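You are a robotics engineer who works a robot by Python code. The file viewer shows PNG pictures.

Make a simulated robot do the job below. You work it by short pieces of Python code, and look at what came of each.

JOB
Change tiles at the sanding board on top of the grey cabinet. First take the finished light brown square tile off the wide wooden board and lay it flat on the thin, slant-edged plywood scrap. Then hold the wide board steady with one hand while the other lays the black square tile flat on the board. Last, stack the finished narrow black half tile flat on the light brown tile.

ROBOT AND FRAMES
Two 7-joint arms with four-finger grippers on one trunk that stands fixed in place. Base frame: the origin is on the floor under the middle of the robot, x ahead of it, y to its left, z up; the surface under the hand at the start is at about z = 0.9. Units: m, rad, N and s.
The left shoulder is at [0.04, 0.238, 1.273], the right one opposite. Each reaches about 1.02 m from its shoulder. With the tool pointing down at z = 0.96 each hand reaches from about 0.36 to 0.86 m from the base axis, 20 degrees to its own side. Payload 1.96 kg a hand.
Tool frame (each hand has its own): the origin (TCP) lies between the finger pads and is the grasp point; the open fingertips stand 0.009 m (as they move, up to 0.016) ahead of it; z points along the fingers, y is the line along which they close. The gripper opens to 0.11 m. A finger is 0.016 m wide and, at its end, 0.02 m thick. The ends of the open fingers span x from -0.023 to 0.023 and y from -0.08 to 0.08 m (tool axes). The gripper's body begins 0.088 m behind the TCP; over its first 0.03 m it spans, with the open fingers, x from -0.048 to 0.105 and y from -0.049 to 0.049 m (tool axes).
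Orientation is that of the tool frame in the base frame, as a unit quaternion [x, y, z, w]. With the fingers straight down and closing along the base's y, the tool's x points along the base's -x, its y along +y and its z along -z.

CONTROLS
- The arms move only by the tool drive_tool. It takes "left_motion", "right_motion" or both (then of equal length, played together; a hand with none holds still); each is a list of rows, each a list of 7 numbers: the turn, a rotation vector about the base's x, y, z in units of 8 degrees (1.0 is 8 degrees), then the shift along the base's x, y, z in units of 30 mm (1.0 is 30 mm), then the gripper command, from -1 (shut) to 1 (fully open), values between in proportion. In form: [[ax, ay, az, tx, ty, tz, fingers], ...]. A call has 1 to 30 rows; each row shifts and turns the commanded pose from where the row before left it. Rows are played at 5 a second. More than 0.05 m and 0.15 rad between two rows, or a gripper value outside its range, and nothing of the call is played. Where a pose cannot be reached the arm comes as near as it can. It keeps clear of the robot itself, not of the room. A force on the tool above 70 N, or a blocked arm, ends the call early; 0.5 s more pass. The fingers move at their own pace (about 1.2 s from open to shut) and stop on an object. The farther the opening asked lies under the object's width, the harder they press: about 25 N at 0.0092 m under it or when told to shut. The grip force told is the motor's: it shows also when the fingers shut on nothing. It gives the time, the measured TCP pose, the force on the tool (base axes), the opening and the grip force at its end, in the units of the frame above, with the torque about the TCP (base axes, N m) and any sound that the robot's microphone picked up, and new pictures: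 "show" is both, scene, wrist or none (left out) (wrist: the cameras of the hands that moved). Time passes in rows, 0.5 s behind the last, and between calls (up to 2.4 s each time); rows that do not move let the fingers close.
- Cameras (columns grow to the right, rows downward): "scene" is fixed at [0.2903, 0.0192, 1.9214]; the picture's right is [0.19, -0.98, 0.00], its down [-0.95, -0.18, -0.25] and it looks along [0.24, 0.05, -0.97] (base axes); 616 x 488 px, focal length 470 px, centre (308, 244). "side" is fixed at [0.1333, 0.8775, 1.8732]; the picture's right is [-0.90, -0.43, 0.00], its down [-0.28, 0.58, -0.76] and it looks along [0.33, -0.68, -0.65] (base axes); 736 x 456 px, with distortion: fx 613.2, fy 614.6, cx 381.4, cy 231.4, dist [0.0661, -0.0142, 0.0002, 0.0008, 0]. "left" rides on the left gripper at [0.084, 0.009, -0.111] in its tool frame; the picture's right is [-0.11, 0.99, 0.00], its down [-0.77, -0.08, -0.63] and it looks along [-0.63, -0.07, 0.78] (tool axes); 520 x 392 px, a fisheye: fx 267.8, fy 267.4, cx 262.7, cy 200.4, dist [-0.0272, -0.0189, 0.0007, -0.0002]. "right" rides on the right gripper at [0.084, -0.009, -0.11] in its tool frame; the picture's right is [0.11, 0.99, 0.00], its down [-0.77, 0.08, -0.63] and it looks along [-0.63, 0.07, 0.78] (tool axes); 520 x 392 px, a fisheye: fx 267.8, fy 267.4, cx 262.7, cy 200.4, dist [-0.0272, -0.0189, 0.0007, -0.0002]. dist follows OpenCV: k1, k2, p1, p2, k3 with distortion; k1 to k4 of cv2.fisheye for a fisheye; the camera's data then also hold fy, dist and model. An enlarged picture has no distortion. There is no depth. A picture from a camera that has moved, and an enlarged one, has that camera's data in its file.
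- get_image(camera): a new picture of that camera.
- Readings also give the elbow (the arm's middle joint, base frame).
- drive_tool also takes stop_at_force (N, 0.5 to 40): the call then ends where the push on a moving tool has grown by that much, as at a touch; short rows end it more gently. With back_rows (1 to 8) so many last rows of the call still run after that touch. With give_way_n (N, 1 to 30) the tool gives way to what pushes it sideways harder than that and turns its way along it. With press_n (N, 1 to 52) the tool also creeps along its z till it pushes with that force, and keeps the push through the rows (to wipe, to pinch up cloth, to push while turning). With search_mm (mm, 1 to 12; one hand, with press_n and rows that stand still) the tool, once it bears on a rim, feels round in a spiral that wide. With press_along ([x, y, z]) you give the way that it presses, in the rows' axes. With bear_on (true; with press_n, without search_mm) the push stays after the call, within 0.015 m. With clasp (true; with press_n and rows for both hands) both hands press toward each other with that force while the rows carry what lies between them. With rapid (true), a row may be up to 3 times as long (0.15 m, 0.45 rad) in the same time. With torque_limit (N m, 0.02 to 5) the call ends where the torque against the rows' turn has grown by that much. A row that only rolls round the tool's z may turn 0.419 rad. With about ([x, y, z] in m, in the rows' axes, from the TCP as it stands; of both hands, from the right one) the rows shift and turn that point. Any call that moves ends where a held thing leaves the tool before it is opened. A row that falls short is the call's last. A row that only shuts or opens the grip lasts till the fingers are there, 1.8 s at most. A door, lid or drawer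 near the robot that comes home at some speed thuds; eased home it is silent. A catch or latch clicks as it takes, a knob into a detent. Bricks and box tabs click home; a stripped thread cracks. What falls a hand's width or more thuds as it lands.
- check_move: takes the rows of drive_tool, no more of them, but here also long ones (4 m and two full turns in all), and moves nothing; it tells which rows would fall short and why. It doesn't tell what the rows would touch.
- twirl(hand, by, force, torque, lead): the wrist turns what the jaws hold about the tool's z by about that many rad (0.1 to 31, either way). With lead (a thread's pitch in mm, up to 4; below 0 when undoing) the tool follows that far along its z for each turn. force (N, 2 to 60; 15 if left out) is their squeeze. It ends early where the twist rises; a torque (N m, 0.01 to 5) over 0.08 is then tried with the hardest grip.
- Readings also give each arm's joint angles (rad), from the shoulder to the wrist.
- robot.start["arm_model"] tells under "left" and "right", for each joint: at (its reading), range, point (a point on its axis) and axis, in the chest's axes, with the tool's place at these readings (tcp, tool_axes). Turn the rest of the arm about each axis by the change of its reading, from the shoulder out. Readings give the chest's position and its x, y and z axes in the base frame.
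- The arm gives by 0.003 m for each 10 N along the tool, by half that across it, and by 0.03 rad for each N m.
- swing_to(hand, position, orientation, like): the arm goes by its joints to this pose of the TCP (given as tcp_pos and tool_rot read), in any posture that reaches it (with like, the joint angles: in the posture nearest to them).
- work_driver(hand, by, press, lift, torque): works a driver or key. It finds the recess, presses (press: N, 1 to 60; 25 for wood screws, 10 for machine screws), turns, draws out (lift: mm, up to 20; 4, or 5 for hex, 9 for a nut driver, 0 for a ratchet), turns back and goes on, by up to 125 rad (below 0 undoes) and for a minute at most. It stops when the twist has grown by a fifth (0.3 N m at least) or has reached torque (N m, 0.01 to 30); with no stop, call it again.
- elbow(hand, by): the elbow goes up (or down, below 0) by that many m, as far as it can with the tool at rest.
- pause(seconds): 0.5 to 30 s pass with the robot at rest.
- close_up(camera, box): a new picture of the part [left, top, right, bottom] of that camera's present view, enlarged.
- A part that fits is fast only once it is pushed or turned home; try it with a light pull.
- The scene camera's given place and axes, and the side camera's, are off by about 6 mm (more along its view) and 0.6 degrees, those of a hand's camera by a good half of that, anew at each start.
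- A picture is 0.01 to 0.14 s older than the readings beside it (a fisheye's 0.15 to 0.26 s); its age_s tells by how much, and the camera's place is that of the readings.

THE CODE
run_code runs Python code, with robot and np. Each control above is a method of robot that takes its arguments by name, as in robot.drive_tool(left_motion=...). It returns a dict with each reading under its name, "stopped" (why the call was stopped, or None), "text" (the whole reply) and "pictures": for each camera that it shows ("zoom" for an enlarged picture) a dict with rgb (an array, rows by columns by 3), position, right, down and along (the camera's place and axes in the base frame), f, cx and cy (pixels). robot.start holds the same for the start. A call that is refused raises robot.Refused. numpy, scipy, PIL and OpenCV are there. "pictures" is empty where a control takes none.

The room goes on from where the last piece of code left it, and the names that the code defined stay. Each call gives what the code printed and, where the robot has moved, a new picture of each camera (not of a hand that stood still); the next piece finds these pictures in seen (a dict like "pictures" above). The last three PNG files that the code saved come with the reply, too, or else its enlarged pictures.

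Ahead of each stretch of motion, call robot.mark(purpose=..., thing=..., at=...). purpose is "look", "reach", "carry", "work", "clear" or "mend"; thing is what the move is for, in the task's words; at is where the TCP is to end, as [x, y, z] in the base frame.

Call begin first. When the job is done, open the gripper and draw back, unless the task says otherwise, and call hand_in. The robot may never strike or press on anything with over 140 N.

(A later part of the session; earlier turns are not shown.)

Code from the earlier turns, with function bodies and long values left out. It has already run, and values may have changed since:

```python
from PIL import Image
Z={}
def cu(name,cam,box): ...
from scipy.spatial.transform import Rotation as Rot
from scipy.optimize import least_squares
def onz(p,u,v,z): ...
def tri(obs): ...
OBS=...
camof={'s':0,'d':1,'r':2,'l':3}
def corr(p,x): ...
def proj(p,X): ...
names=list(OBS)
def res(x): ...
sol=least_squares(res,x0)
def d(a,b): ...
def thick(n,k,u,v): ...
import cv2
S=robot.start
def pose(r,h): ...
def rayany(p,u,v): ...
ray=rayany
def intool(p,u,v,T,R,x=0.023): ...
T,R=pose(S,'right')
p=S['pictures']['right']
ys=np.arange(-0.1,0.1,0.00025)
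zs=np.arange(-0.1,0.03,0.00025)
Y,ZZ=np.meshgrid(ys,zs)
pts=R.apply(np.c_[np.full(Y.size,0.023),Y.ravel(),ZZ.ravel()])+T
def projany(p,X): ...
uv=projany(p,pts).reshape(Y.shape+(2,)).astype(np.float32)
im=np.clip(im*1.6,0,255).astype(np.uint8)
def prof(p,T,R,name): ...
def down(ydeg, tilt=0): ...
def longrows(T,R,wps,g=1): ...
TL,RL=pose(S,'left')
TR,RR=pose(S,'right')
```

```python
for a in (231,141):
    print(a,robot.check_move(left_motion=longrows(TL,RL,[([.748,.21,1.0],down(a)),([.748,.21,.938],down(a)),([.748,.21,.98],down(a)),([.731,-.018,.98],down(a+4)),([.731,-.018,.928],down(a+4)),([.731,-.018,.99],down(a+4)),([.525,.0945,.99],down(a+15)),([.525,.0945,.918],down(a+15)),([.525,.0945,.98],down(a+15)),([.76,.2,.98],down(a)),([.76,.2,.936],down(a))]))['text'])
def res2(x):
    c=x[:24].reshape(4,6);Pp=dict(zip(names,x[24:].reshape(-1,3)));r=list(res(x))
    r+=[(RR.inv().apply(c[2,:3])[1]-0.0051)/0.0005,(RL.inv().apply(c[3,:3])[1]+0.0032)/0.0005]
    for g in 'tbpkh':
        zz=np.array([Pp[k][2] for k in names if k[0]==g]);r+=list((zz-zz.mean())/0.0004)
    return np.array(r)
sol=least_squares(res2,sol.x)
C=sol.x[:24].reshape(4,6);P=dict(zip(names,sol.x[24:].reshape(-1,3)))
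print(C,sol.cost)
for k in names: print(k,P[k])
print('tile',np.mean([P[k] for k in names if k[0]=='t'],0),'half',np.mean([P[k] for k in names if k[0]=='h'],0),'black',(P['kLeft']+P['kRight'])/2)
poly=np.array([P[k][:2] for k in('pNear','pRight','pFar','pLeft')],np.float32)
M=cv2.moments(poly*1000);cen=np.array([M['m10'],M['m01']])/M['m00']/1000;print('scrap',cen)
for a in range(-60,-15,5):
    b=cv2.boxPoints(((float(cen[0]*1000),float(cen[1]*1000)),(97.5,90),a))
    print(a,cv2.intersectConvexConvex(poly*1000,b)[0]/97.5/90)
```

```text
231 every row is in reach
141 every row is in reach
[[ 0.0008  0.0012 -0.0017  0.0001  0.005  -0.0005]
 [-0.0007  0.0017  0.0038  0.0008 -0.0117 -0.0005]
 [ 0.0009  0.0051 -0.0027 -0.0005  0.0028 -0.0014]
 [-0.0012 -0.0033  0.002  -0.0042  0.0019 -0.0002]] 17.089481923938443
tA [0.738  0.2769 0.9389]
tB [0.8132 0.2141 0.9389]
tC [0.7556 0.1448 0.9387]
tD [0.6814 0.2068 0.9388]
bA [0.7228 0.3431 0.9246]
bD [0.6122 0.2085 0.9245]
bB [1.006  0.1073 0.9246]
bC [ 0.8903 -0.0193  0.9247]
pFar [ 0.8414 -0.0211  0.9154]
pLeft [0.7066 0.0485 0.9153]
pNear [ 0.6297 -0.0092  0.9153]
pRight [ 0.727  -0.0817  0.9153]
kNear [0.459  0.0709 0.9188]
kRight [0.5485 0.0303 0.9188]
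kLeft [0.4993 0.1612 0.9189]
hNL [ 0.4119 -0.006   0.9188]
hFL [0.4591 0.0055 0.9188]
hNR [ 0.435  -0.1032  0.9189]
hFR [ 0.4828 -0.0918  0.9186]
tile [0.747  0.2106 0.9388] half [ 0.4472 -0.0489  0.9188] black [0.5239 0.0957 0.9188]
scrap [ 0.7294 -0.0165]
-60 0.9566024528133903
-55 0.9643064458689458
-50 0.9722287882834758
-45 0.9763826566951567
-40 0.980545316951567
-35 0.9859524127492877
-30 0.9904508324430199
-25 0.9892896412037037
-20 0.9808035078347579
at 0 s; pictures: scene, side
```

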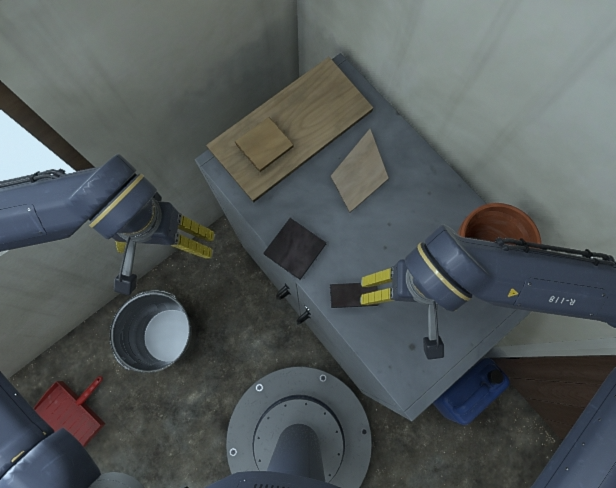

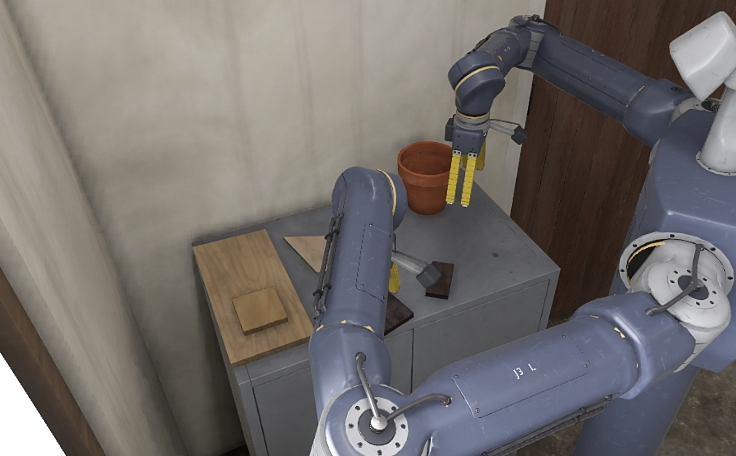

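```python
from scipy.spatial.transform import Slerp
last=dict(S)
def gcmd(w): return float(np.clip(w/0.055-1,-1,1))
def path(h,pts,R1,g0,g1=None,n=None,vmax=0.04,wmax=0.135,rot=(0,1),grip=(0,1),rnd=0.04,start=None):
    T,R=start or pose(last,h)
    W=[T]+[np.array(p,float) for p in pts];D=[W[0]]
    for i in range(1,len(W)-1):
        a,b=W[i-1]-W[i],W[i+1]-W[i];la,lb=np.linalg.norm(a),np.linalg.norm(b)
        A=W[i]+a/la*min(rnd,la*0.5);B=W[i]+b/lb*min(rnd,lb*0.5)
        D+=[(1-t)**2*A+2*t*(1-t)*W[i]+t*t*B for t in np.linspace(0,1,12)]
    D=np.array(D+[W[-1]]);s=np.r_[0,np.cumsum(np.linalg.norm(np.diff(D,axis=0),axis=1)+1e-9)];L=s[-1]
    rv=(R1*R.inv()).as_rotvec();ang=np.linalg.norm(rv)
    if g1 is None:g1=g0
    for m in ([n] if n else range(2,61)):
        w=np.minimum(1,np.minimum(np.arange(m)+1,m-np.arange(m))/3.);u=np.r_[0,np.cumsum(w)]/w.sum()
        X=np.c_[[np.interp(u*L,s,D[:,k]) for k in range(3)]].T
        fr=np.clip((u-rot[0])/(rot[1]-rot[0]),0,1);fg=np.clip((u-grip[0])/(grip[1]-grip[0]),0,1)
        if np.diff(u).max()*L<=vmax and np.diff(fr).max()*ang<=wmax: break
    return [[float(x) for x in list(rv*(fr[i+1]-fr[i])/np.radians(8))+list((X[i+1]-X[i])/0.03)+[g0+(g1-g0)*fg[i+1]]] for i in range(m)]
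def rep(r,hs=('left','right')):
    print('t',r['clock'],'stopped',r['stopped'])
    for h in hs:
        T,R=pose(r,h);M=R.as_matrix()
        print(' ',h,T,'ydeg',round(np.degrees(np.arctan2(M[1,1],M[0,1]))%360,1),'z',M[:,2],'F',r[h+'_contact_force'],'M',r[h+'_torque'],'w',r[h+'_gripper_width'],r[h+'_grasp_force'],'elb',r[h+'_elbow'],'q',r[h+'_joint angles'])
    for l in r['text'].split('\n'):
        if not l.startswith(('left_','right_','clock','chest')): print('  >',l)
def go(**k):
    r=robot.drive_tool(**k);last.update(r);rep(r,[h for h in('left','right') if h+'_motion' in k]);return r
rows=path('left',[[.735,.214,1.02],[.747,.2106,.98]],down(230.5),1,rot=(0,0.97))
print(len(rows),robot.check_move(left_motion=rows)['text'])
robot.mark(purpose='reach',thing='light brown square tile',at=[.747,.2106,.939])
r=go(left_motion=rows)
```

```text
20 every row is in reach
t 4.5 stopped None
  left [0.7442 0.2107 0.9791] ydeg 230.7 z [ 0.0012 -0.0026 -1.    ] F [0.2, -0.1, -1.0] M [0.02, -0.02, 0.01] w 0.1098 0.1 elb [0.4494, 0.39, 1.2002] q [1.374, 0.424, -1.342, 1.094, -2.447, 1.974, -0.691]
  > left joints allow a turn about the tool's z of: [2.443, -3.84]
at 4 s; pictures: scene, left, side
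```

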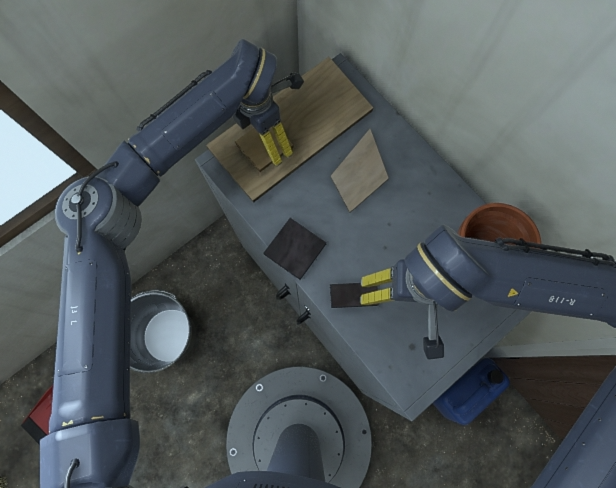

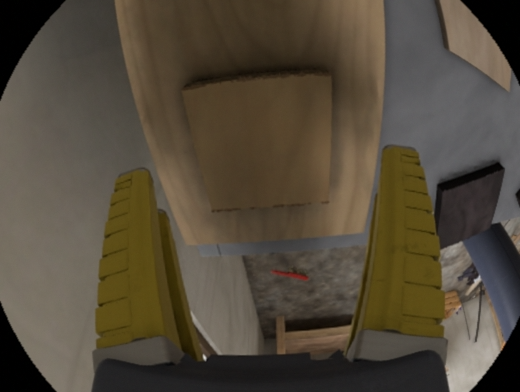

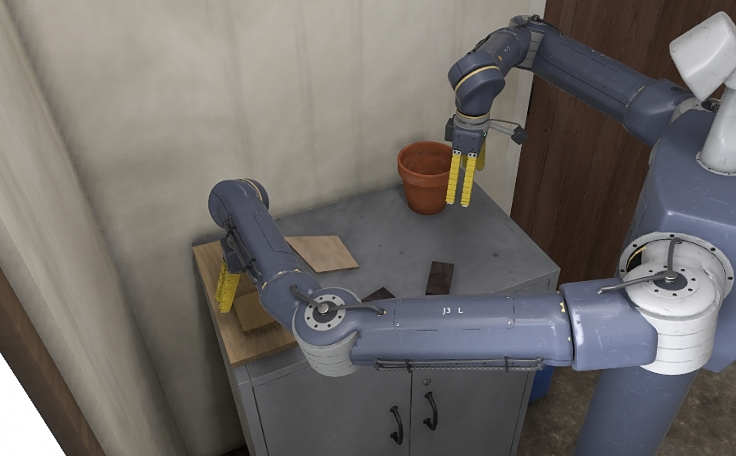

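```python
HE={'left':np.r_[RL.inv().apply(C[3,:3]),RL.inv().apply(C[3,3:])],'right':np.r_[RR.inv().apply(C[2,:3]),RR.inv().apply(C[2,3:])]}
ZR={}
def cu(name,cam,box,gain=1):
    r=robot.close_up(camera=cam,box=box)
    p=r['pictures']['zoom']; Z[name]=p
    last.update({k:v for k,v in r.items() if k.startswith(('left_','right_'))})
    if cam in HE: ZR[name]=pose(last,cam)
    Image.fromarray(np.clip(p['rgb']*float(gain),0,255).astype(np.uint8)).save(name+'.png')
    print(name,p['position'],p['f'],p['cx'],p['cy'],[k for k in r if 'tcp' in k])
def hc(p,h,R=None):
    R=R if R is not None else pose(last,h)[1]
    return corr(p,np.r_[R.apply(HE[h][:3]),R.apply(HE[h][3:])])
cu('l3','left',[170,55,345,225],1.5)
cu('l4','left',[425,150,520,255],2)
cu('d5','side',[275,220,465,310])
print(seen['left']['position'],pose(last,'left')[0])
p=hc(Z['l3'],'left')
for k in('tA','tB','tC','tD'):print(k,proj(p,P[k]))
```

```text
l3 [0.8037 0.1515 1.0896] 672.7 277.0 444.9 []
l4 [0.8037 0.1515 1.0896] 553.8 -390.4 251.9 []
d5 [0.1333 0.8775 1.8732] 2379.1 412.1 97.3 []
[0.8037 0.1515 1.0896] [0.7442 0.2107 0.9791]
tA [156.4553 480.8073]
tB [ 60.3762 140.6483]
tC [487.8052  94.1552]
tD [456.1485 455.8098]
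at 4 s; pictures: l3.png, l4.png, d5.png
```

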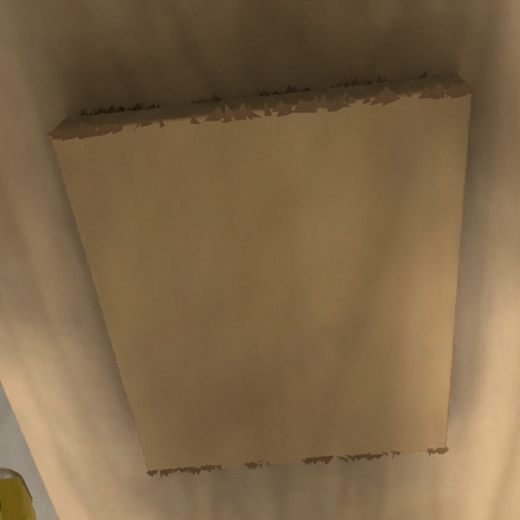

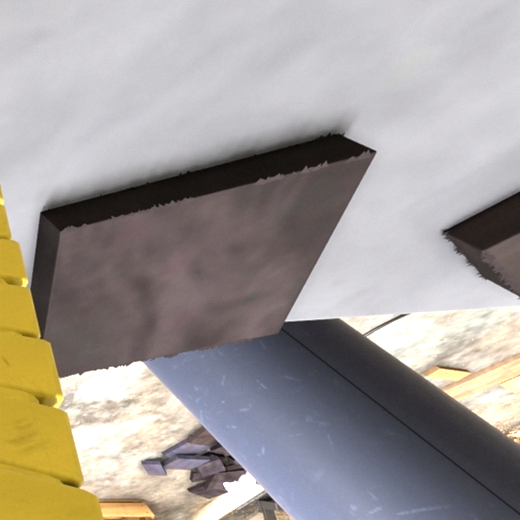

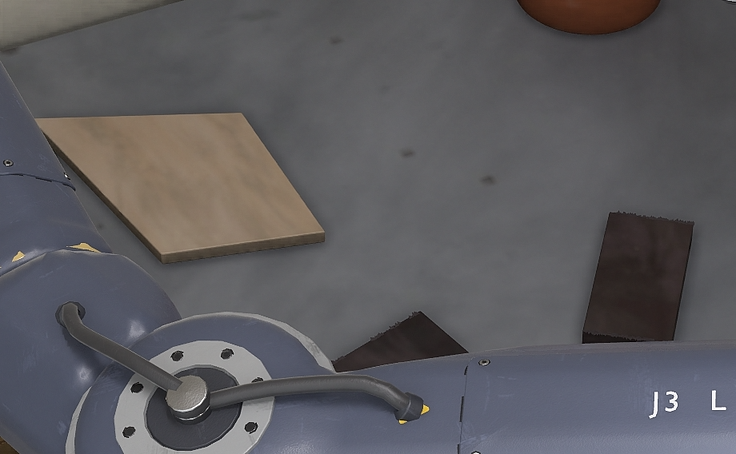

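```python
for n in('l1','l2'):ZR[n]=(TL,RL)
for n in('r1','r2'):ZR[n]=(TR,RR)
for k,o in dict(tA=('l3',147,473),tB=('l3',52,137),tC=('l3',471,93),tD=('l3',448,450),kRight=('l4',375,152),kNear=('l4',281,332),kLeft=('l4',40,380),pRight=('d5',242,113),pNear=('d5',325,232),pLeft=('d5',162,253),hFR=('d5',609,213),hNR=('d5',694,222)).items():
    if k!='kLeft':OBS[k].append(o)
OBS['kFar']=[('s3',167,50),('l4',60,230)];OBS['kRight'].append(('d5',421,311))
def cam(n,c):
    x=c[camof[n[0]]]
    if n[0] in 'lr': R=ZR[n][1];x=np.r_[R.apply(x[:3]),R.apply(x[3:])]
    return corr(Z[n],x)
def BA():
    global C,P,names
    names=list(OBS)
    def rs(x):
        c=x[:24].reshape(4,6);Pp=dict(zip(names,x[24:].reshape(-1,3)));r=[]
        cs={n:cam(n,c) for n in {o[0] for k in names for o in OBS[k]}}
        for k in names:
            for n,u,v in OBS[k]: r+=list((proj(cs[n],Pp[k])-[u,v])/1.5)
        for j,s in enumerate([1,1,.6,.6]): r+=list(c[j,:3]/(0.004*s))+list(c[j,3:]/(0.007*s))
        r+=[(c[2,1]-0.0051)/0.0005,(c[3,1]+0.0032)/0.0005]
        for g in {k[0] for k in names}:
            zz=np.array([Pp[k][2] for k in names if k[0]==g]);r+=list((zz-zz.mean())/0.0004)
        return np.array(r)
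    s=least_squares(rs,np.r_[np.zeros(24),np.concatenate([tri(OBS[k])[0] for k in names])])
    C=s.x[:24].reshape(4,6);P=dict(zip(names,s.x[24:].reshape(-1,3)));HE['right']=C[2];HE['left']=C[3]
    print(C,s.cost,len(s.fun),np.abs(s.fun).max())
    for g in sorted({k[0] for k in names}): print(g,np.mean([P[k] for k in names if k[0]==g],0))
BA()
for k in names: print(k,P[k])
for a,b in [('tA','tB'),('tD','tC'),('tD','tA'),('tC','tB'),('kNear','kRight'),('kLeft','kFar'),('kNear','kLeft'),('kRight','kFar'),('hNL','hFL'),('hNR','hNL')]: print(a,b,d(a,b))
```

```text
[[ 0.0006  0.0005 -0.0014  0.0014  0.0051 -0.0003]
 [-0.002   0.0043  0.0057  0.0013 -0.0108  0.0009]
 [-0.0017  0.005   0.004  -0.0003  0.0036  0.0011]
 [ 0.0012 -0.0031 -0.0024  0.0004  0.0053 -0.0013]] 22.047144479411283 186 2.075946064580409
b [0.8093 0.1612 0.9219]
h [ 0.4474 -0.0484  0.9168]
k [0.5248 0.0964 0.9167]
p [ 0.727  -0.0152  0.9129]
t [0.7484 0.2119 0.9359]
tA [0.7399 0.2783 0.9358]
tB [0.8146 0.2154 0.936 ]
tC [0.7569 0.1463 0.9359]
tD [0.6823 0.2077 0.936 ]
bA [0.724  0.3449 0.922 ]
bD [0.613  0.2097 0.9219]
bB [1.0082 0.1086 0.9219]
bC [ 0.8922 -0.0185  0.922 ]
pFar [ 0.8427 -0.0204  0.9129]
pLeft [0.7076 0.0492 0.9129]
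pNear [ 0.6304 -0.0084  0.9127]
pRight [ 0.7274 -0.0814  0.9129]
kNear [0.4592 0.0714 0.9167]
kRight [0.5488 0.031  0.9167]
kLeft [0.4995 0.1621 0.9168]
hNL [ 0.4119 -0.0056  0.9168]
hFL [0.4593 0.0061 0.9168]
hNR [ 0.4351 -0.103   0.917 ]
hFR [ 0.4832 -0.0911  0.9166]
kFar [0.5915 0.121  0.9167]
tA tB (np.float64(0.0976), np.float64(-40.1))
tD tC (np.float64(0.0966), np.float64(-39.5))
tD tA (np.float64(0.0911), np.float64(50.8))
tC tB (np.float64(0.0901), np.float64(50.2))
kNear kRight (np.float64(0.0983), np.float64(-24.2))
kLeft kFar (np.float64(0.1008), np.float64(-24.1))
kNear kLeft (np.float64(0.0993), np.float64(66.0))
kRight kFar (np.float64(0.0996), np.float64(64.6))
hNL hFL (np.float64(0.0488), np.float64(13.8))
hNR hNL (np.float64(0.1002), np.float64(103.4))
at 4 s; pictures: none, as the robot has not moved
```

```python
robot.mark(purpose='reach',thing='light brown square tile',at=[.7484,.2119,.9365])
r=go(left_motion=path('left',[[.7484,.2116,.9365]],down(230.3),1,gcmd(0.104),n=6),stop_at_force=5)
T,R=pose(last,'left');e=R.inv().apply(np.array([.7484,.2119,.9365])-T);print(e)
if not r['stopped'] and abs(e[1])<0.004 and abs(e[2])<0.002:
    r=go(left_motion=[[0,0,0,0,0,0,gcmd(0.076)]])
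```

```text
t 6.7 stopped None
  left [0.7494 0.2106 0.9359] ydeg 230.3 z [-0.0007 -0.0019 -1.    ] F [0.0, 0.5, -0.2] M [-0.02, 0.04, 0.01] w 0.1045 0.4 elb [0.4475, 0.3799, 1.1783] q [1.321, 0.401, -1.34, 1.031, -2.443, 1.901, -0.696]
  > left joints allow a turn about the tool's z of: [2.443, -3.84]
[-0.0016 -0.0004 -0.0006]
t 7.4 stopped None
  left [0.7499 0.211  0.938 ] ydeg 230.3 z [-0.0007 -0.0019 -1.    ] F [-0.2, 0.5, 2.0] M [0.0, 0.0, 0.0] w 0.0857 22.8 elb [0.4475, 0.3797, 1.1754] q [1.321, 0.4, -1.34, 1.031, -2.443, 1.901, -0.698]
  > left joints allow a turn about the tool's z of: [2.443, -3.84]
at 7 s; pictures: scene, left, side
```

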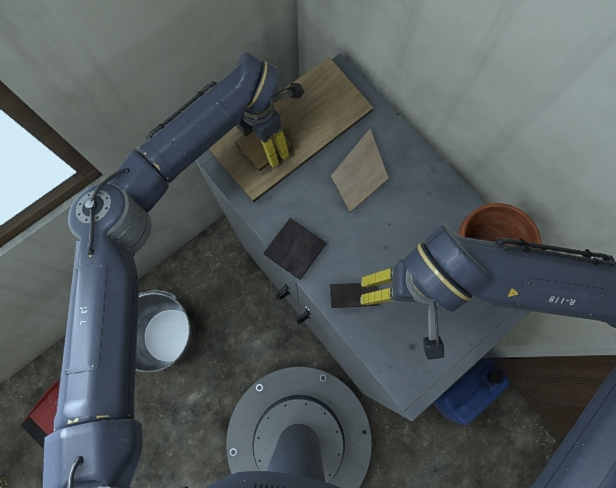

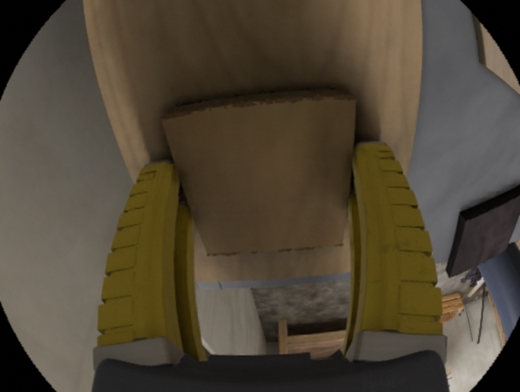

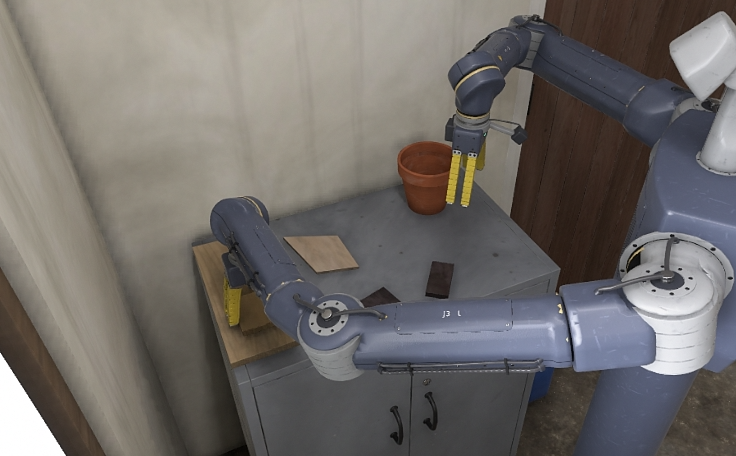

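```python
gL=gcmd(0.076)
robot.mark(purpose='carry',thing='light brown square tile',at=[.731,-.0165,.929])
r=go(left_motion=path('left',[[.7499,.211,.985],[.731,-.0165,.985],[.731,-.0165,.943]],down(238),gL,vmax=0.033,rot=(0.15,0.85),rnd=0.05))
cu('l5','left',[120,30,410,300],1.5)
cu('d6','side',[270,200,380,290])
```

```text
t 10.0 stopped None
  left [ 0.7318 -0.0179  0.9411] ydeg 237.8 z [ 0.0006  0.0019 -1.    ] F [0.1, 0.5, -0.9] M [-0.01, -0.01, -0.01] w 0.0857 22.1 elb [0.4716, 0.2119, 1.1831] q [1.353, 0.016, -1.395, 0.857, -2.454, 1.89, -0.342]
  > left joints allow a turn about the tool's z of: [2.793, -3.491]
l5 [ 0.7978 -0.0697  1.0505] 343.9 254.1 336.6 []
d6 [0.1333 0.8775 1.8732] 3105.0 653.0 158.4 []
at 10 s; pictures: scene, left, side, l5.png, d6.png
```

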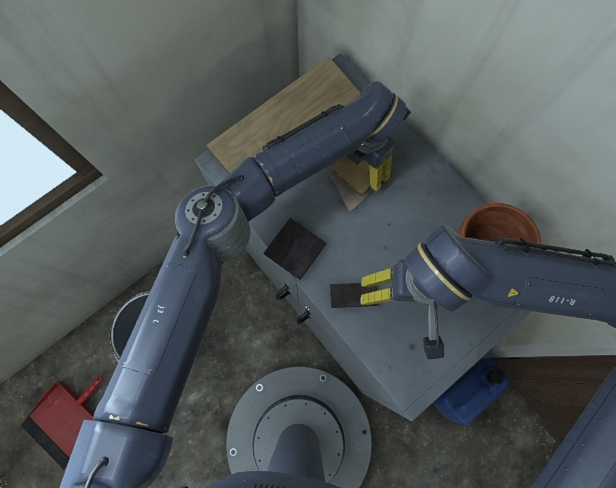

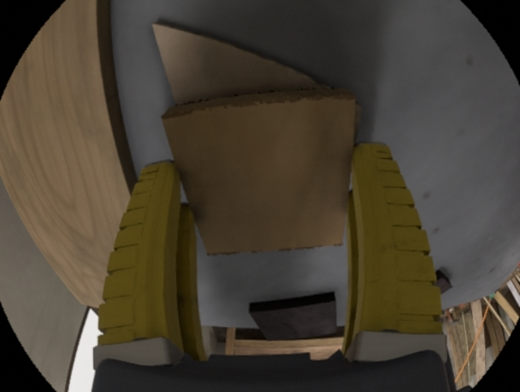

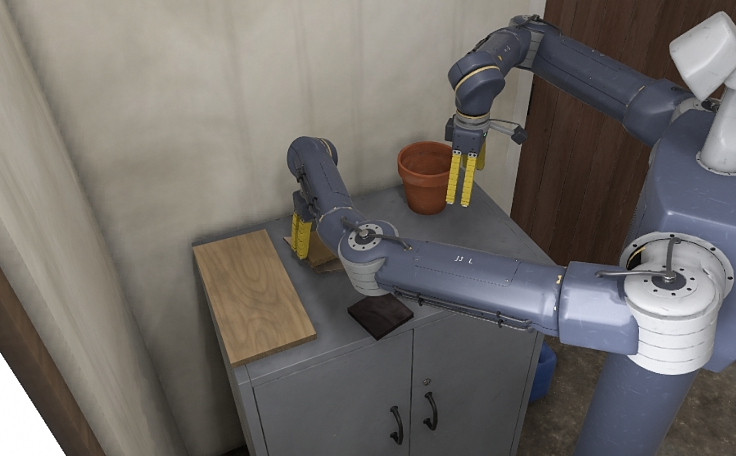

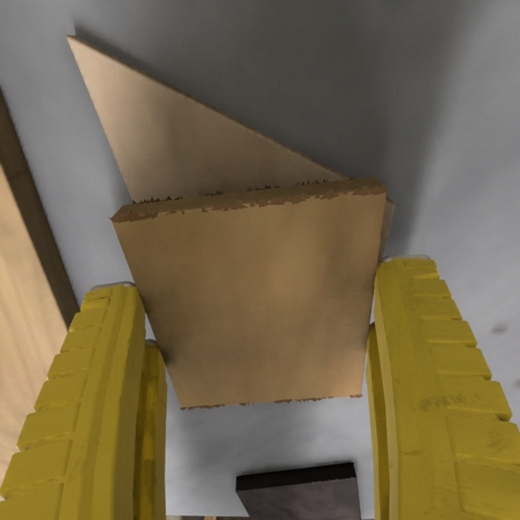

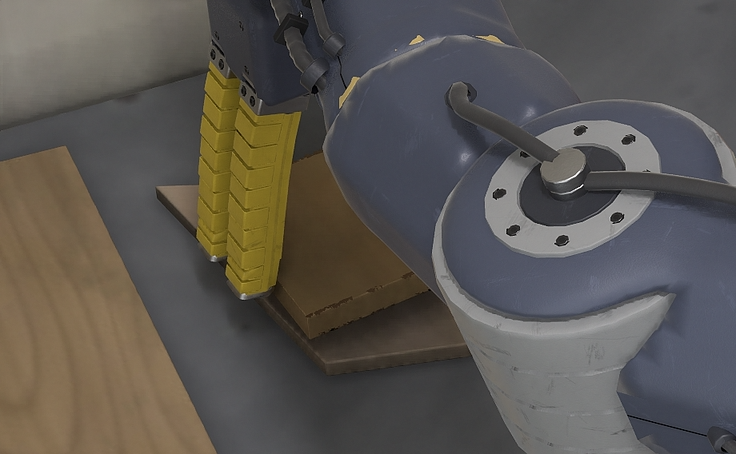

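```python
cu('d7','side',[335,250,465,345],1.6)
r=go(left_motion=[[0,0,0,0,0,-0.004/0.03,gL]]*2+[[0,0,0,0,0,-0.002/0.03,gL]]*5,stop_at_force=3)
cu('l6','left',[120,30,410,300],1.5)
```

```text
d7 [0.1333 0.8775 1.8732] 2949.2 278.9 -89.3 []
t 11.8 stopped stopped in row 7 (left hand): the force on the tool changed by as much as was asked; the commanded pose now lies on the row's line, as far along as the tool got
  left [ 0.7302 -0.0167  0.9295] ydeg 238.0 z [ 0. -0. -1.] F [-0.2, 0.0, 0.3] M [-0.09, 0.03, -0.04] w 0.0857 22.5 elb [0.472, 0.2126, 1.1762] q [1.337, 0.014, -1.396, 0.846, -2.454, 1.869, -0.34]
  > left joints allow a turn about the tool's z of: [2.793, -3.491]
  > stopped in row 7 (left hand): the force on the tool changed by as much as was asked; the commanded pose now lies on the row's line, as far along as the tool got
l6 [ 0.7987 -0.0677  1.039 ] 343.9 254.1 336.6 []
at 12 s; pictures: scene, left, side, d7.png, l6.png
```

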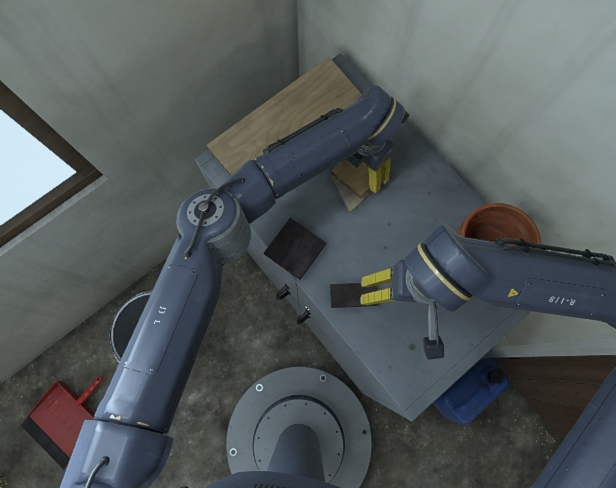

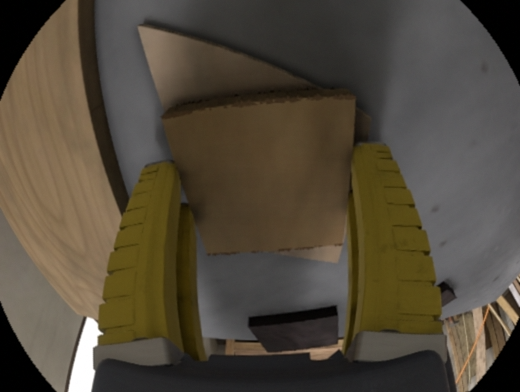

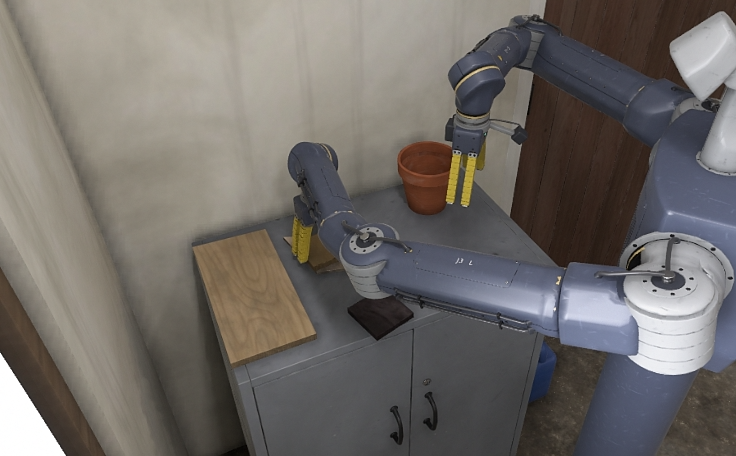

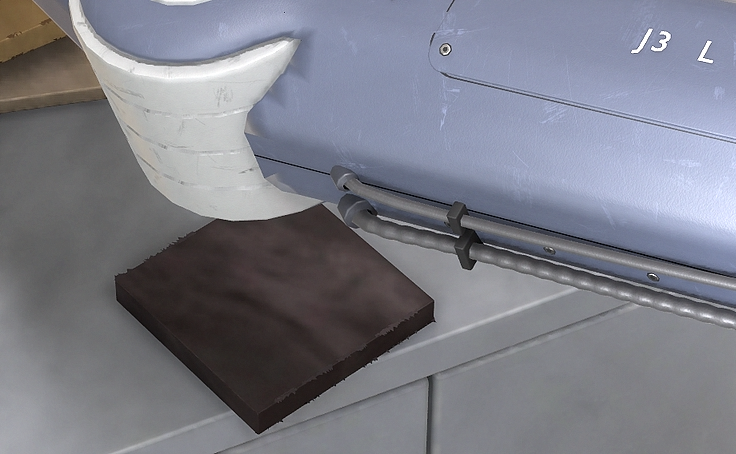

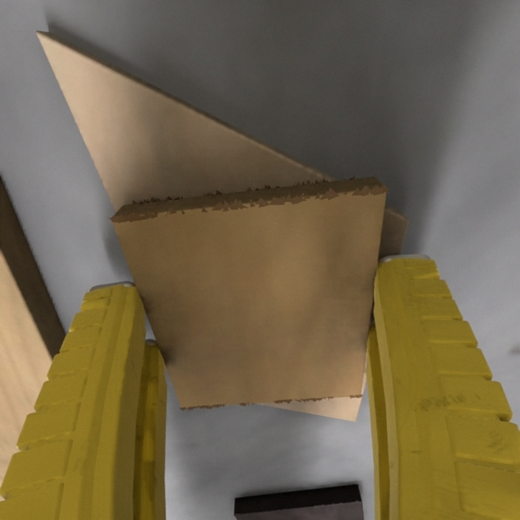

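```python
OBS['kFar'].append(('d7',115,277));OBS['kLeft'].append(('d7',258,414));OBS['kNear'].append(('d7',434,301))
OBS['pFar']+=[('l6',37,31),('l5',67,37)];OBS['pRight'].append(('l6',407,222));OBS['pNear'].append(('l6',356,421))
BA()
for a,b in [('kNear','kRight'),('kLeft','kFar'),('kNear','kLeft'),('kRight','kFar')]: print(a,b,d(a,b))
K=np.mean([P[k] for k in names if k[0]=='k'],0)
robot.mark(purpose='clear',thing='light brown square tile',at=[.7302,-.0167,.9295])
r=go(left_motion=[[0,0,0,0,0,0,1]])
robot.mark(purpose='reach',thing='black square tile',at=[float(K[0]),float(K[1]),.919])
r=go(left_motion=path('left',[[.7302,-.0167,.985],[K[0]+.02,K[1]-.01,.98],[K[0],K[1],.955]],down(245.7),1,vmax=0.036,rot=(0.2,0.9),rnd=0.03))
cu('l7','left',[150,40,370,250],2.2)
```

```text
[[-0.0002  0.0008  0.0001  0.0004  0.0053 -0.0012]
 [-0.0028  0.006   0.0073  0.0012 -0.0098  0.0012]
 [-0.0011  0.0049  0.0045  0.0017  0.0049  0.0035]
 [ 0.0019 -0.0031 -0.0017  0.0013  0.0059 -0.0022]] 62.12611179334149 200 6.565465502890447
b [0.8104 0.1603 0.9194]
h [ 0.4468 -0.0494  0.9155]
k [0.5246 0.0955 0.915 ]
p [ 0.7277 -0.0168  0.9104]
t [0.7488 0.2117 0.9343]
kNear kRight (np.float64(0.0987), np.float64(-24.3))
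kLeft kFar (np.float64(0.1007), np.float64(-24.4))
kNear kLeft (np.float64(0.0997), np.float64(65.8))
kRight kFar (np.float64(0.0996), np.float64(64.6))
t 12.6 stopped None
  left [ 0.7301 -0.0167  0.9295] ydeg 237.8 z [-0.0027  0.005  -1.    ] F [-0.2, -0.1, -0.4] M [0.04, 0.0, -0.02] w 0.1101 0.1 elb [0.47, 0.2102, 1.1761] q [1.339, 0.01, -1.4, 0.841, -2.452, 1.873, -0.342]
  > left joints allow a turn about the tool's z of: [2.793, -3.491]
t 15.0 stopped None
  left [0.5248 0.0976 0.9525] ydeg 245.8 z [ 0.0054 -0.0032 -1.    ] F [0.2, 0.3, 0.5] M [-0.01, -0.01, -0.01] w 0.1101 0.1 elb [0.4185, 0.4265, 1.1438] q [1.23, 0.508, -1.365, 1.92, -2.56, 2.101, 0.222]
  > left joints allow a turn about the tool's z of: [3.665, -2.967]
l7 [0.598  0.0554 1.0647] 501.4 267.4 400.0 []
at 15 s; pictures: scene, left, side, l7.png
```

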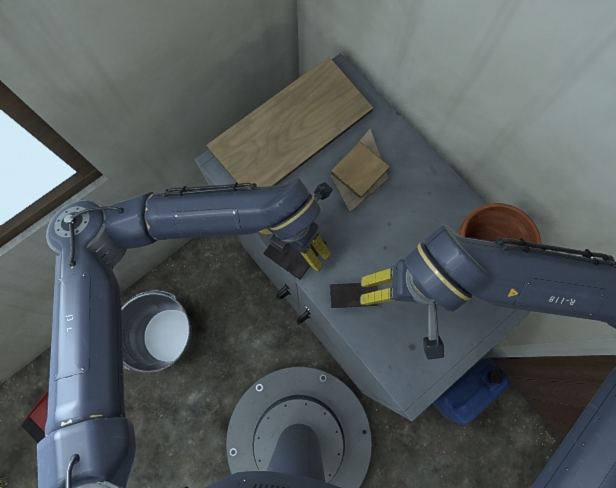

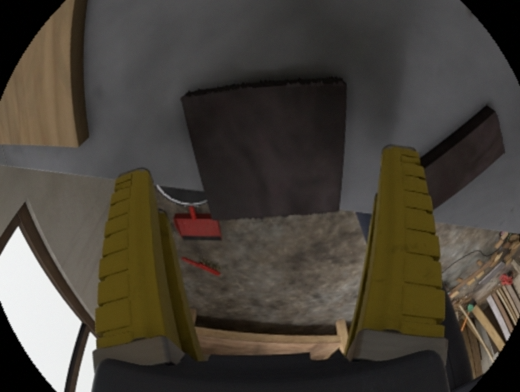

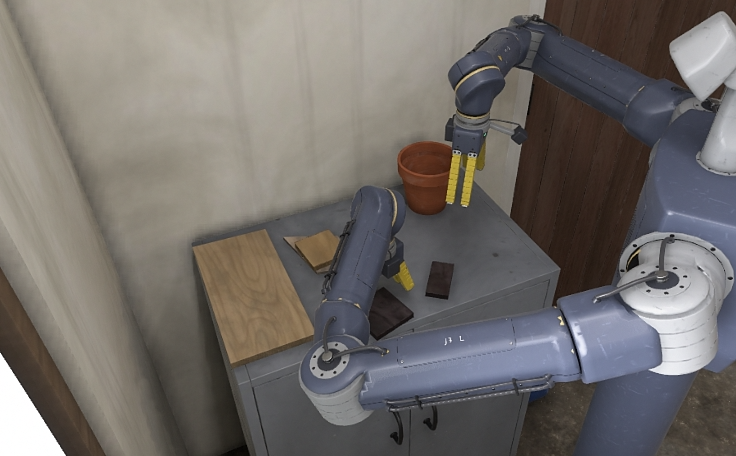

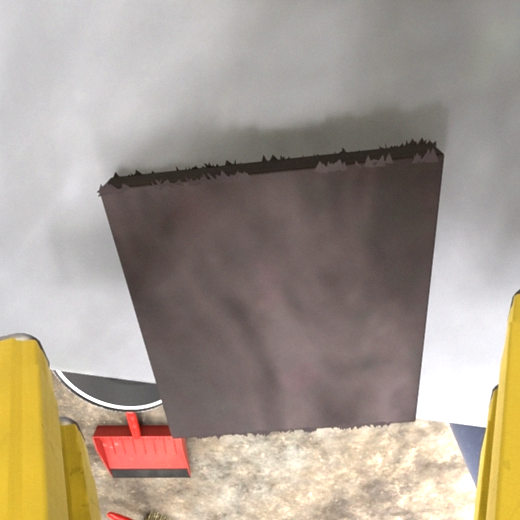

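```python
OBS['pFar']=[o for o in OBS['pFar'] if o[0]!='l5']
for k,o in dict(kFar=('l7',101,191),kRight=('l7',444,156),kNear=('l7',416,420),kLeft=('l7',172,438)).items():OBS[k].append(o)
BA()
for k in names:
    print(k,P[k],[(n,np.round(proj(cam(n,C),P[k])-[u,v],1).tolist()) for n,u,v in OBS[k] if n[0] in 'lr'])
T,R=pose(last,'left')
for k in('kFar','kRight','kNear','kLeft'):
    n,u,v=OBS[k][-1];X=onz(cam(n,C),u,v,P[k][2]);print(k,X,R.inv().apply(X-T))
cu('s6','scene',[305,115,415,220],1.3)
cu('s7','scene',[195,45,390,210],1.3)
cu('d8','side',[275,215,355,285],1.3)
```

```text
[[-0.0026  0.0023 -0.0002 -0.0002  0.004  -0.0032]
 [-0.0046  0.0054  0.0073  0.0026 -0.0117  0.    ]
 [ 0.0003  0.0049  0.0043  0.0004  0.0046  0.0042]
 [ 0.0018 -0.0023 -0.0016 -0.0002  0.0055  0.0024]] 43.56762069139039 206 2.0604623509073496
b [0.8096 0.1603 0.9198]
h [ 0.4457 -0.0489  0.9148]
k [0.5233 0.0962 0.9151]
p [ 0.7272 -0.0166  0.9102]
t [0.7483 0.2114 0.9342]
tA [0.7399 0.278  0.9341] [('l1', [0.6, -0.2]), ('l3', [0.7, 0.7])]
tB [0.8148 0.2147 0.9343] [('l1', [0.1, -0.5]), ('l3', [-0.1, 0.0])]
tC [0.7565 0.1454 0.9342] [('l1', [0.2, -0.2]), ('l3', [0.2, -0.3])]
tD [0.6818 0.2073 0.9343] [('l1', [0.5, -0.4]), ('l3', [-0.9, -0.1])]
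bA [0.7243 0.3448 0.9199] [('l1', [0.4, -1.1])]
bD [0.6127 0.2095 0.9197] [('l1', [-0.7, 0.4])]
bB [1.0091 0.1071 0.9197] [('r2', [0.4, 0.7])]
bC [ 0.8924 -0.0201  0.9198] [('r2', [-0.0, -0.8])]
pFar [ 0.8445 -0.0225  0.9101] [('r2', [-1.8, 0.1]), ('l6', [0.6, 1.2])]
pLeft [0.7073 0.0482 0.9103] [('r2', [-0.0, -0.7])]
pNear [ 0.6297 -0.0094  0.9102] [('r2', [0.4, 0.1]), ('l6', [-0.0, -0.1])]
pRight [ 0.7271 -0.0828  0.9103] [('r2', [0.1, -0.7]), ('l6', [0.3, -0.1])]
kNear [0.4578 0.0716 0.915 ] [('r1', [0.8, -0.1]), ('l2', [-0.1, -0.6]), ('l4', [-2.1, -0.2]), ('l7', [1.8, 0.8])]
kRight [0.5472 0.031  0.9153] [('r1', [0.5, -0.0]), ('l2', [-0.4, -0.2]), ('l4', [-1.4, 1.2]), ('l7', [2.3, -1.9])]
kLeft [0.4991 0.1621 0.9149] [('r1', [-1.1, -0.1]), ('l2', [-0.0, 1.1]), ('l7', [0.3, 1.5])]
hNL [ 0.4102 -0.0058  0.9148] [('r1', [0.2, 0.2]), ('l2', [-0.5, -0.7])]
hFL [0.4578 0.0057 0.9148] [('r1', [-1.1, -0.3]), ('l2', [0.4, 1.2])]
hNR [ 0.4333 -0.1036  0.915 ] [('r1', [0.2, 0.3]), ('l2', [0.1, -0.0])]
hFR [ 0.4816 -0.0918  0.9146] [('r1', [1.6, 0.5]), ('l2', [0.5, 1.4])]
kFar [0.5891 0.1203 0.9151] [('l4', [2.3, 1.0]), ('l7', [-2.5, -2.4])]
kFar [0.5882 0.1201 0.9151] [ 0.0483 -0.0466  0.0377]
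kRight [0.5471 0.0317 0.9153] [0.0471 0.0509 0.0376]
kNear [0.4586 0.072  0.915 ] [-0.0501  0.0505  0.0372]
kLeft [0.4999 0.1617 0.9149] [-0.0493 -0.0482  0.0373]
s6 [0.2903 0.0192 1.9214] 2183.9 66.3 599.5 []
s7 [0.2903 0.0192 1.9214] 1389.7 353.8 588.6 []
d8 [0.1333 0.8775 1.8732] 3992.1 799.7 106.3 []
at 15 s; pictures: s6.png, s7.png, d8.png
```

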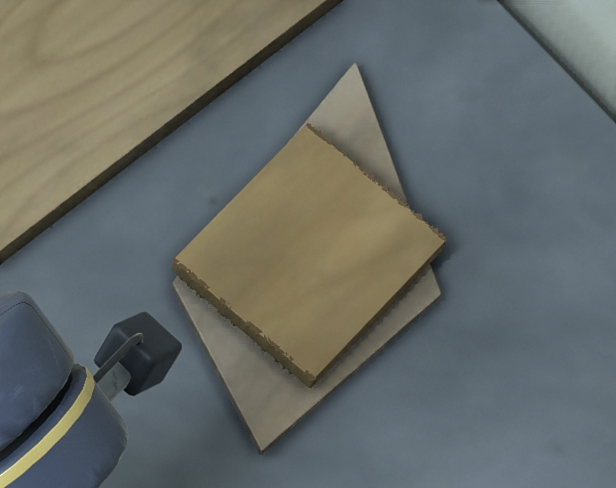

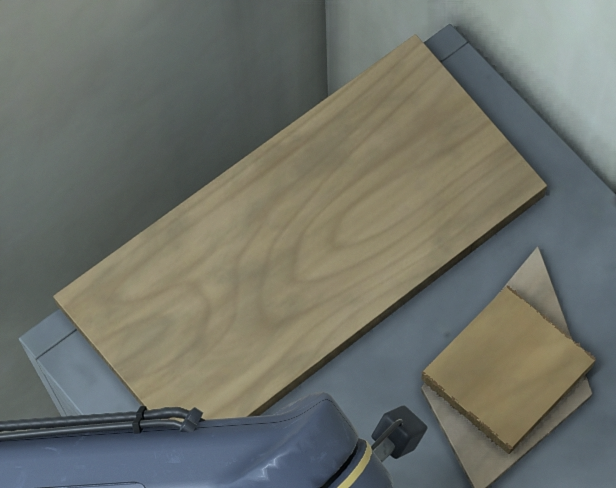

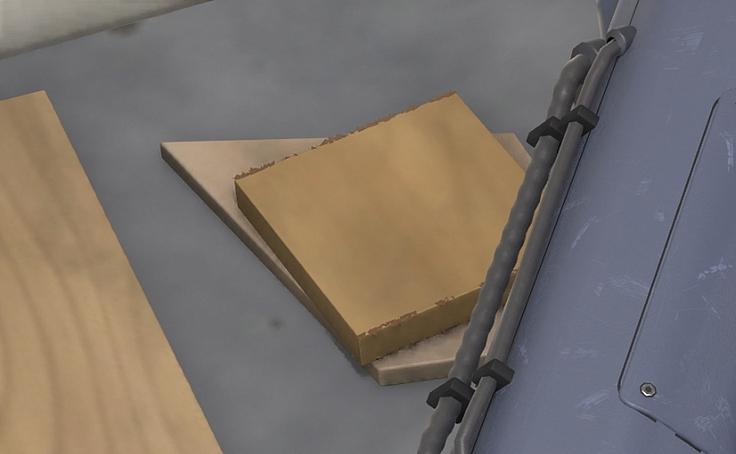

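```python
U=np.array([np.cos(np.radians(-39.6)),np.sin(np.radians(-39.6)),0]);N=np.array([-U[1],U[0],0])
def onb(u,n,z): X=P['bD']+u*U+n*N;X[2]=z;return X
def lean(ydeg,tdir,tilt):
    a=np.radians(tdir);return Rot.from_rotvec(np.array([np.sin(a),-np.cos(a),0])*np.radians(tilt))*down(ydeg)
def reorient(rows,R0,fn):
    a=np.array(rows);s=np.cumsum(np.linalg.norm(a[:,:3],axis=1));s/=s[-1];Rp=R0
    for i,f in enumerate(s):
        Rn=fn(f);a[i,:3]=(Rn*Rp.inv()).as_rotvec()/np.radians(8);Rp=Rn
    print('max turn',np.linalg.norm(a[:,:3],axis=1).max()*np.radians(8))
    return a.tolist()
H=onb(.28,.055,.962);RH=lean(-50,40,38);print(H,RH.as_matrix())
rowsR=reorient(path('right',[[.72,-.12,1.08],H+[-.008,-.008,.035],H],RH,1,-1,grip=(0.1,0.7),rot=(0,0.97),rnd=0.1),pose(last,'right')[1],lambda f:lean(96.8-146.8*f,40,38*f))
print(len(rowsR),robot.check_move(right_motion=rowsR)['text'])
KB=onb(.105,.087,.935);print(KB)
TLn,RLn=pose(last,'left');TRn,RRn=pose(last,'right')
lr=longrows(TLn,RLn,[(TLn,RLn),(TLn,RLn),([.523,.096,.917],RLn),([.523,.096,.98],RLn),(KB+[0,0,.045],down(230.4)),(KB,down(230.4)),(KB+[0,0,.06],down(230.4))])
rr=longrows(TRn,RRn,[([.72,-.12,1.08],lean(15,40,21))]+[(H-[0,0,.018],RH)]*6,-1)
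print(robot.check_move(left_motion=lr,right_motion=rr)['text'])
```

```text
[0.8635 0.0734 0.962 ] [[ 0.6037  0.6428  0.4716]
 [ 0.5065 -0.766   0.3957]
 [ 0.6157  0.     -0.788 ]]
max turn 0.13641600900193115
22 every row is in reach
[0.7491 0.2096 0.935 ]
every row is in reach
at 15 s; pictures: scene, side
```

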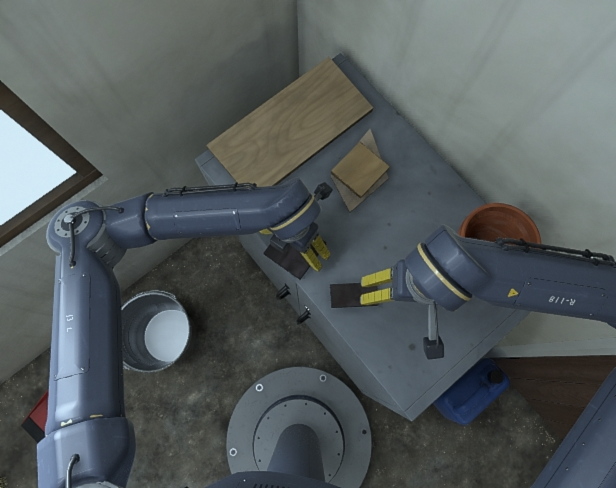

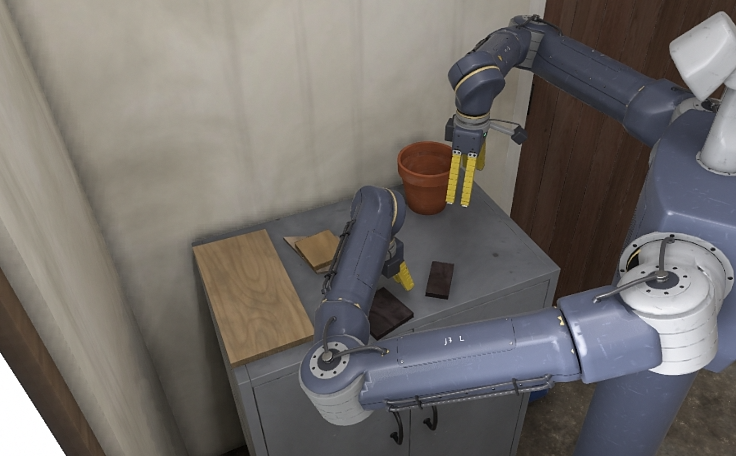

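```python
robot.mark(purpose='reach',thing='wide wooden board',at=[float(H[0]),float(H[1]),.944])
r=go(right_motion=rowsR)
cu('d9','side',[200,130,480,300],1.2)
```

```text
t 19.8 stopped None
  right [0.863  0.0732 0.9612] ydeg 309.8 z [ 0.4679  0.3927 -0.7917] F [0.4, 0.7, 0.8] M [0.01, 0.04, -0.03] w 0.0 21.3 elb [0.4608, -0.1935, 1.1416] q [1.227, -0.035, -1.033, 0.702, -2.459, 1.145, -0.405]
  > right joints allow a turn about the tool's z of: [3.491, -2.793]
d9 [0.1333 0.8775 1.8732] 1617.9 476.3 270.1 []
at 20 s; pictures: scene, right, side, d9.png
```

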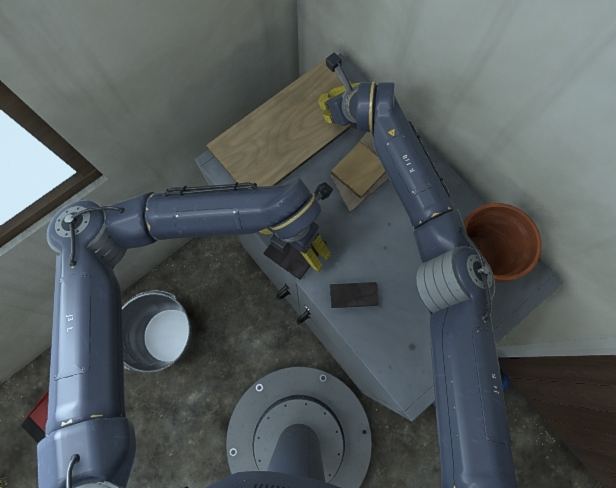

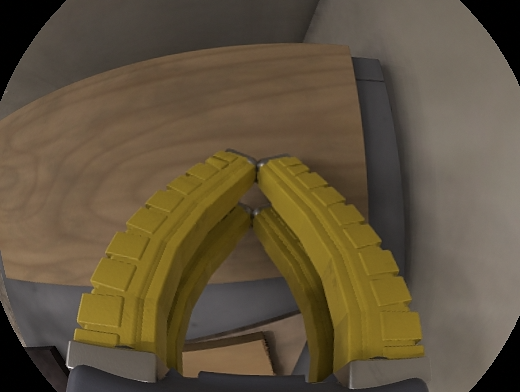

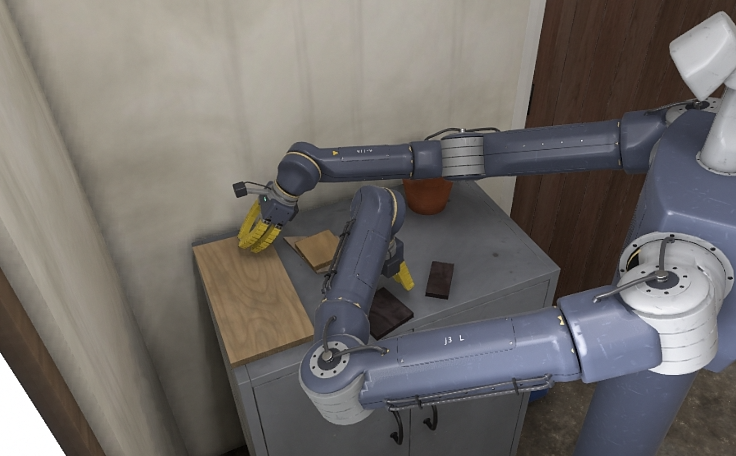

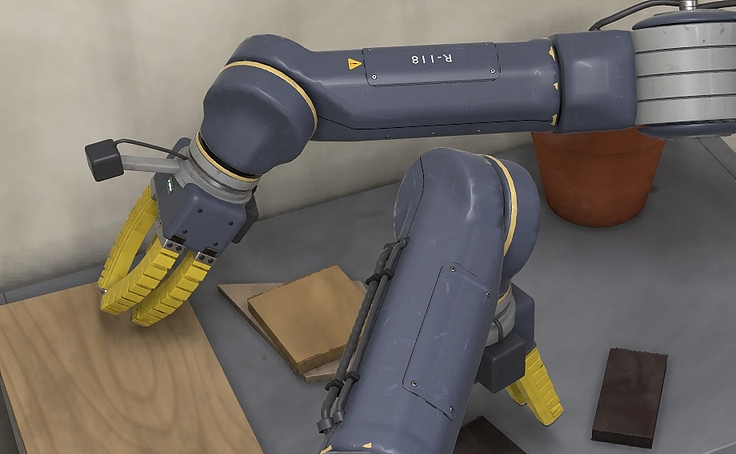

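```python
cu('s8','scene',[315,265,395,325],1.8)
cu('s9','scene',[440,185,570,300],1.3)
r=go(right_motion=[[0,0,0,0,0,-0.0045/0.03,-1]]*3+[[0,0,0,0,0,-0.0025/0.03,-1]]*7,stop_at_force=3)
if r['stopped']:
    robot.mark(purpose='work',thing='wide wooden board (hold steady)',at=[float(x) for x in r['right_tcp_pos']])
    r=go(right_motion=[[0,0,0,0,0,0,-1]]*4,press_n=10,press_along=[0,0,-1],bear_on=True)
```

```text
s8 [0.2903 0.0192 1.9214] 3618.2 -53.9 -148.7 []
s9 [0.2903 0.0192 1.9214] 1994.0 -528.0 250.4 []
t 21.9 stopped stopped in row 8 (right hand): the force on the tool changed by as much as was asked; the commanded pose now lies on the row's line, as far along as the tool got
  right [0.8631 0.0714 0.9409] ydeg 309.9 z [ 0.4689  0.3935 -0.7908] F [0.5, -1.0, 0.0] M [-0.02, 0.02, -0.04] w 0.0 19.8 elb [0.4569, -0.1919, 1.1306] q [1.208, -0.045, -1.03, 0.665, -2.449, 1.103, -0.419]
  > right joints allow a turn about the tool's z of: [3.491, -2.618]
  > stopped in row 8 (right hand): the force on the tool changed by as much as was asked; the commanded pose now lies on the row's line, as far along as the tool got
t 22.9 stopped None
  right [0.8628 0.0716 0.9405] ydeg 310.0 z [ 0.4683  0.3957 -0.79  ] F [-0.4, 0.9, 10.1] M [-0.07, 0.09, -0.07] w 0.0 19.3 elb [0.4569, -0.1919, 1.1306] q [1.206, -0.045, -1.031, 0.665, -2.447, 1.1, -0.419]
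  > right joints allow a turn about the tool's z of: [3.491, -2.618]
at 23 s; pictures: scene, right, side, s8.png, s9.png
```

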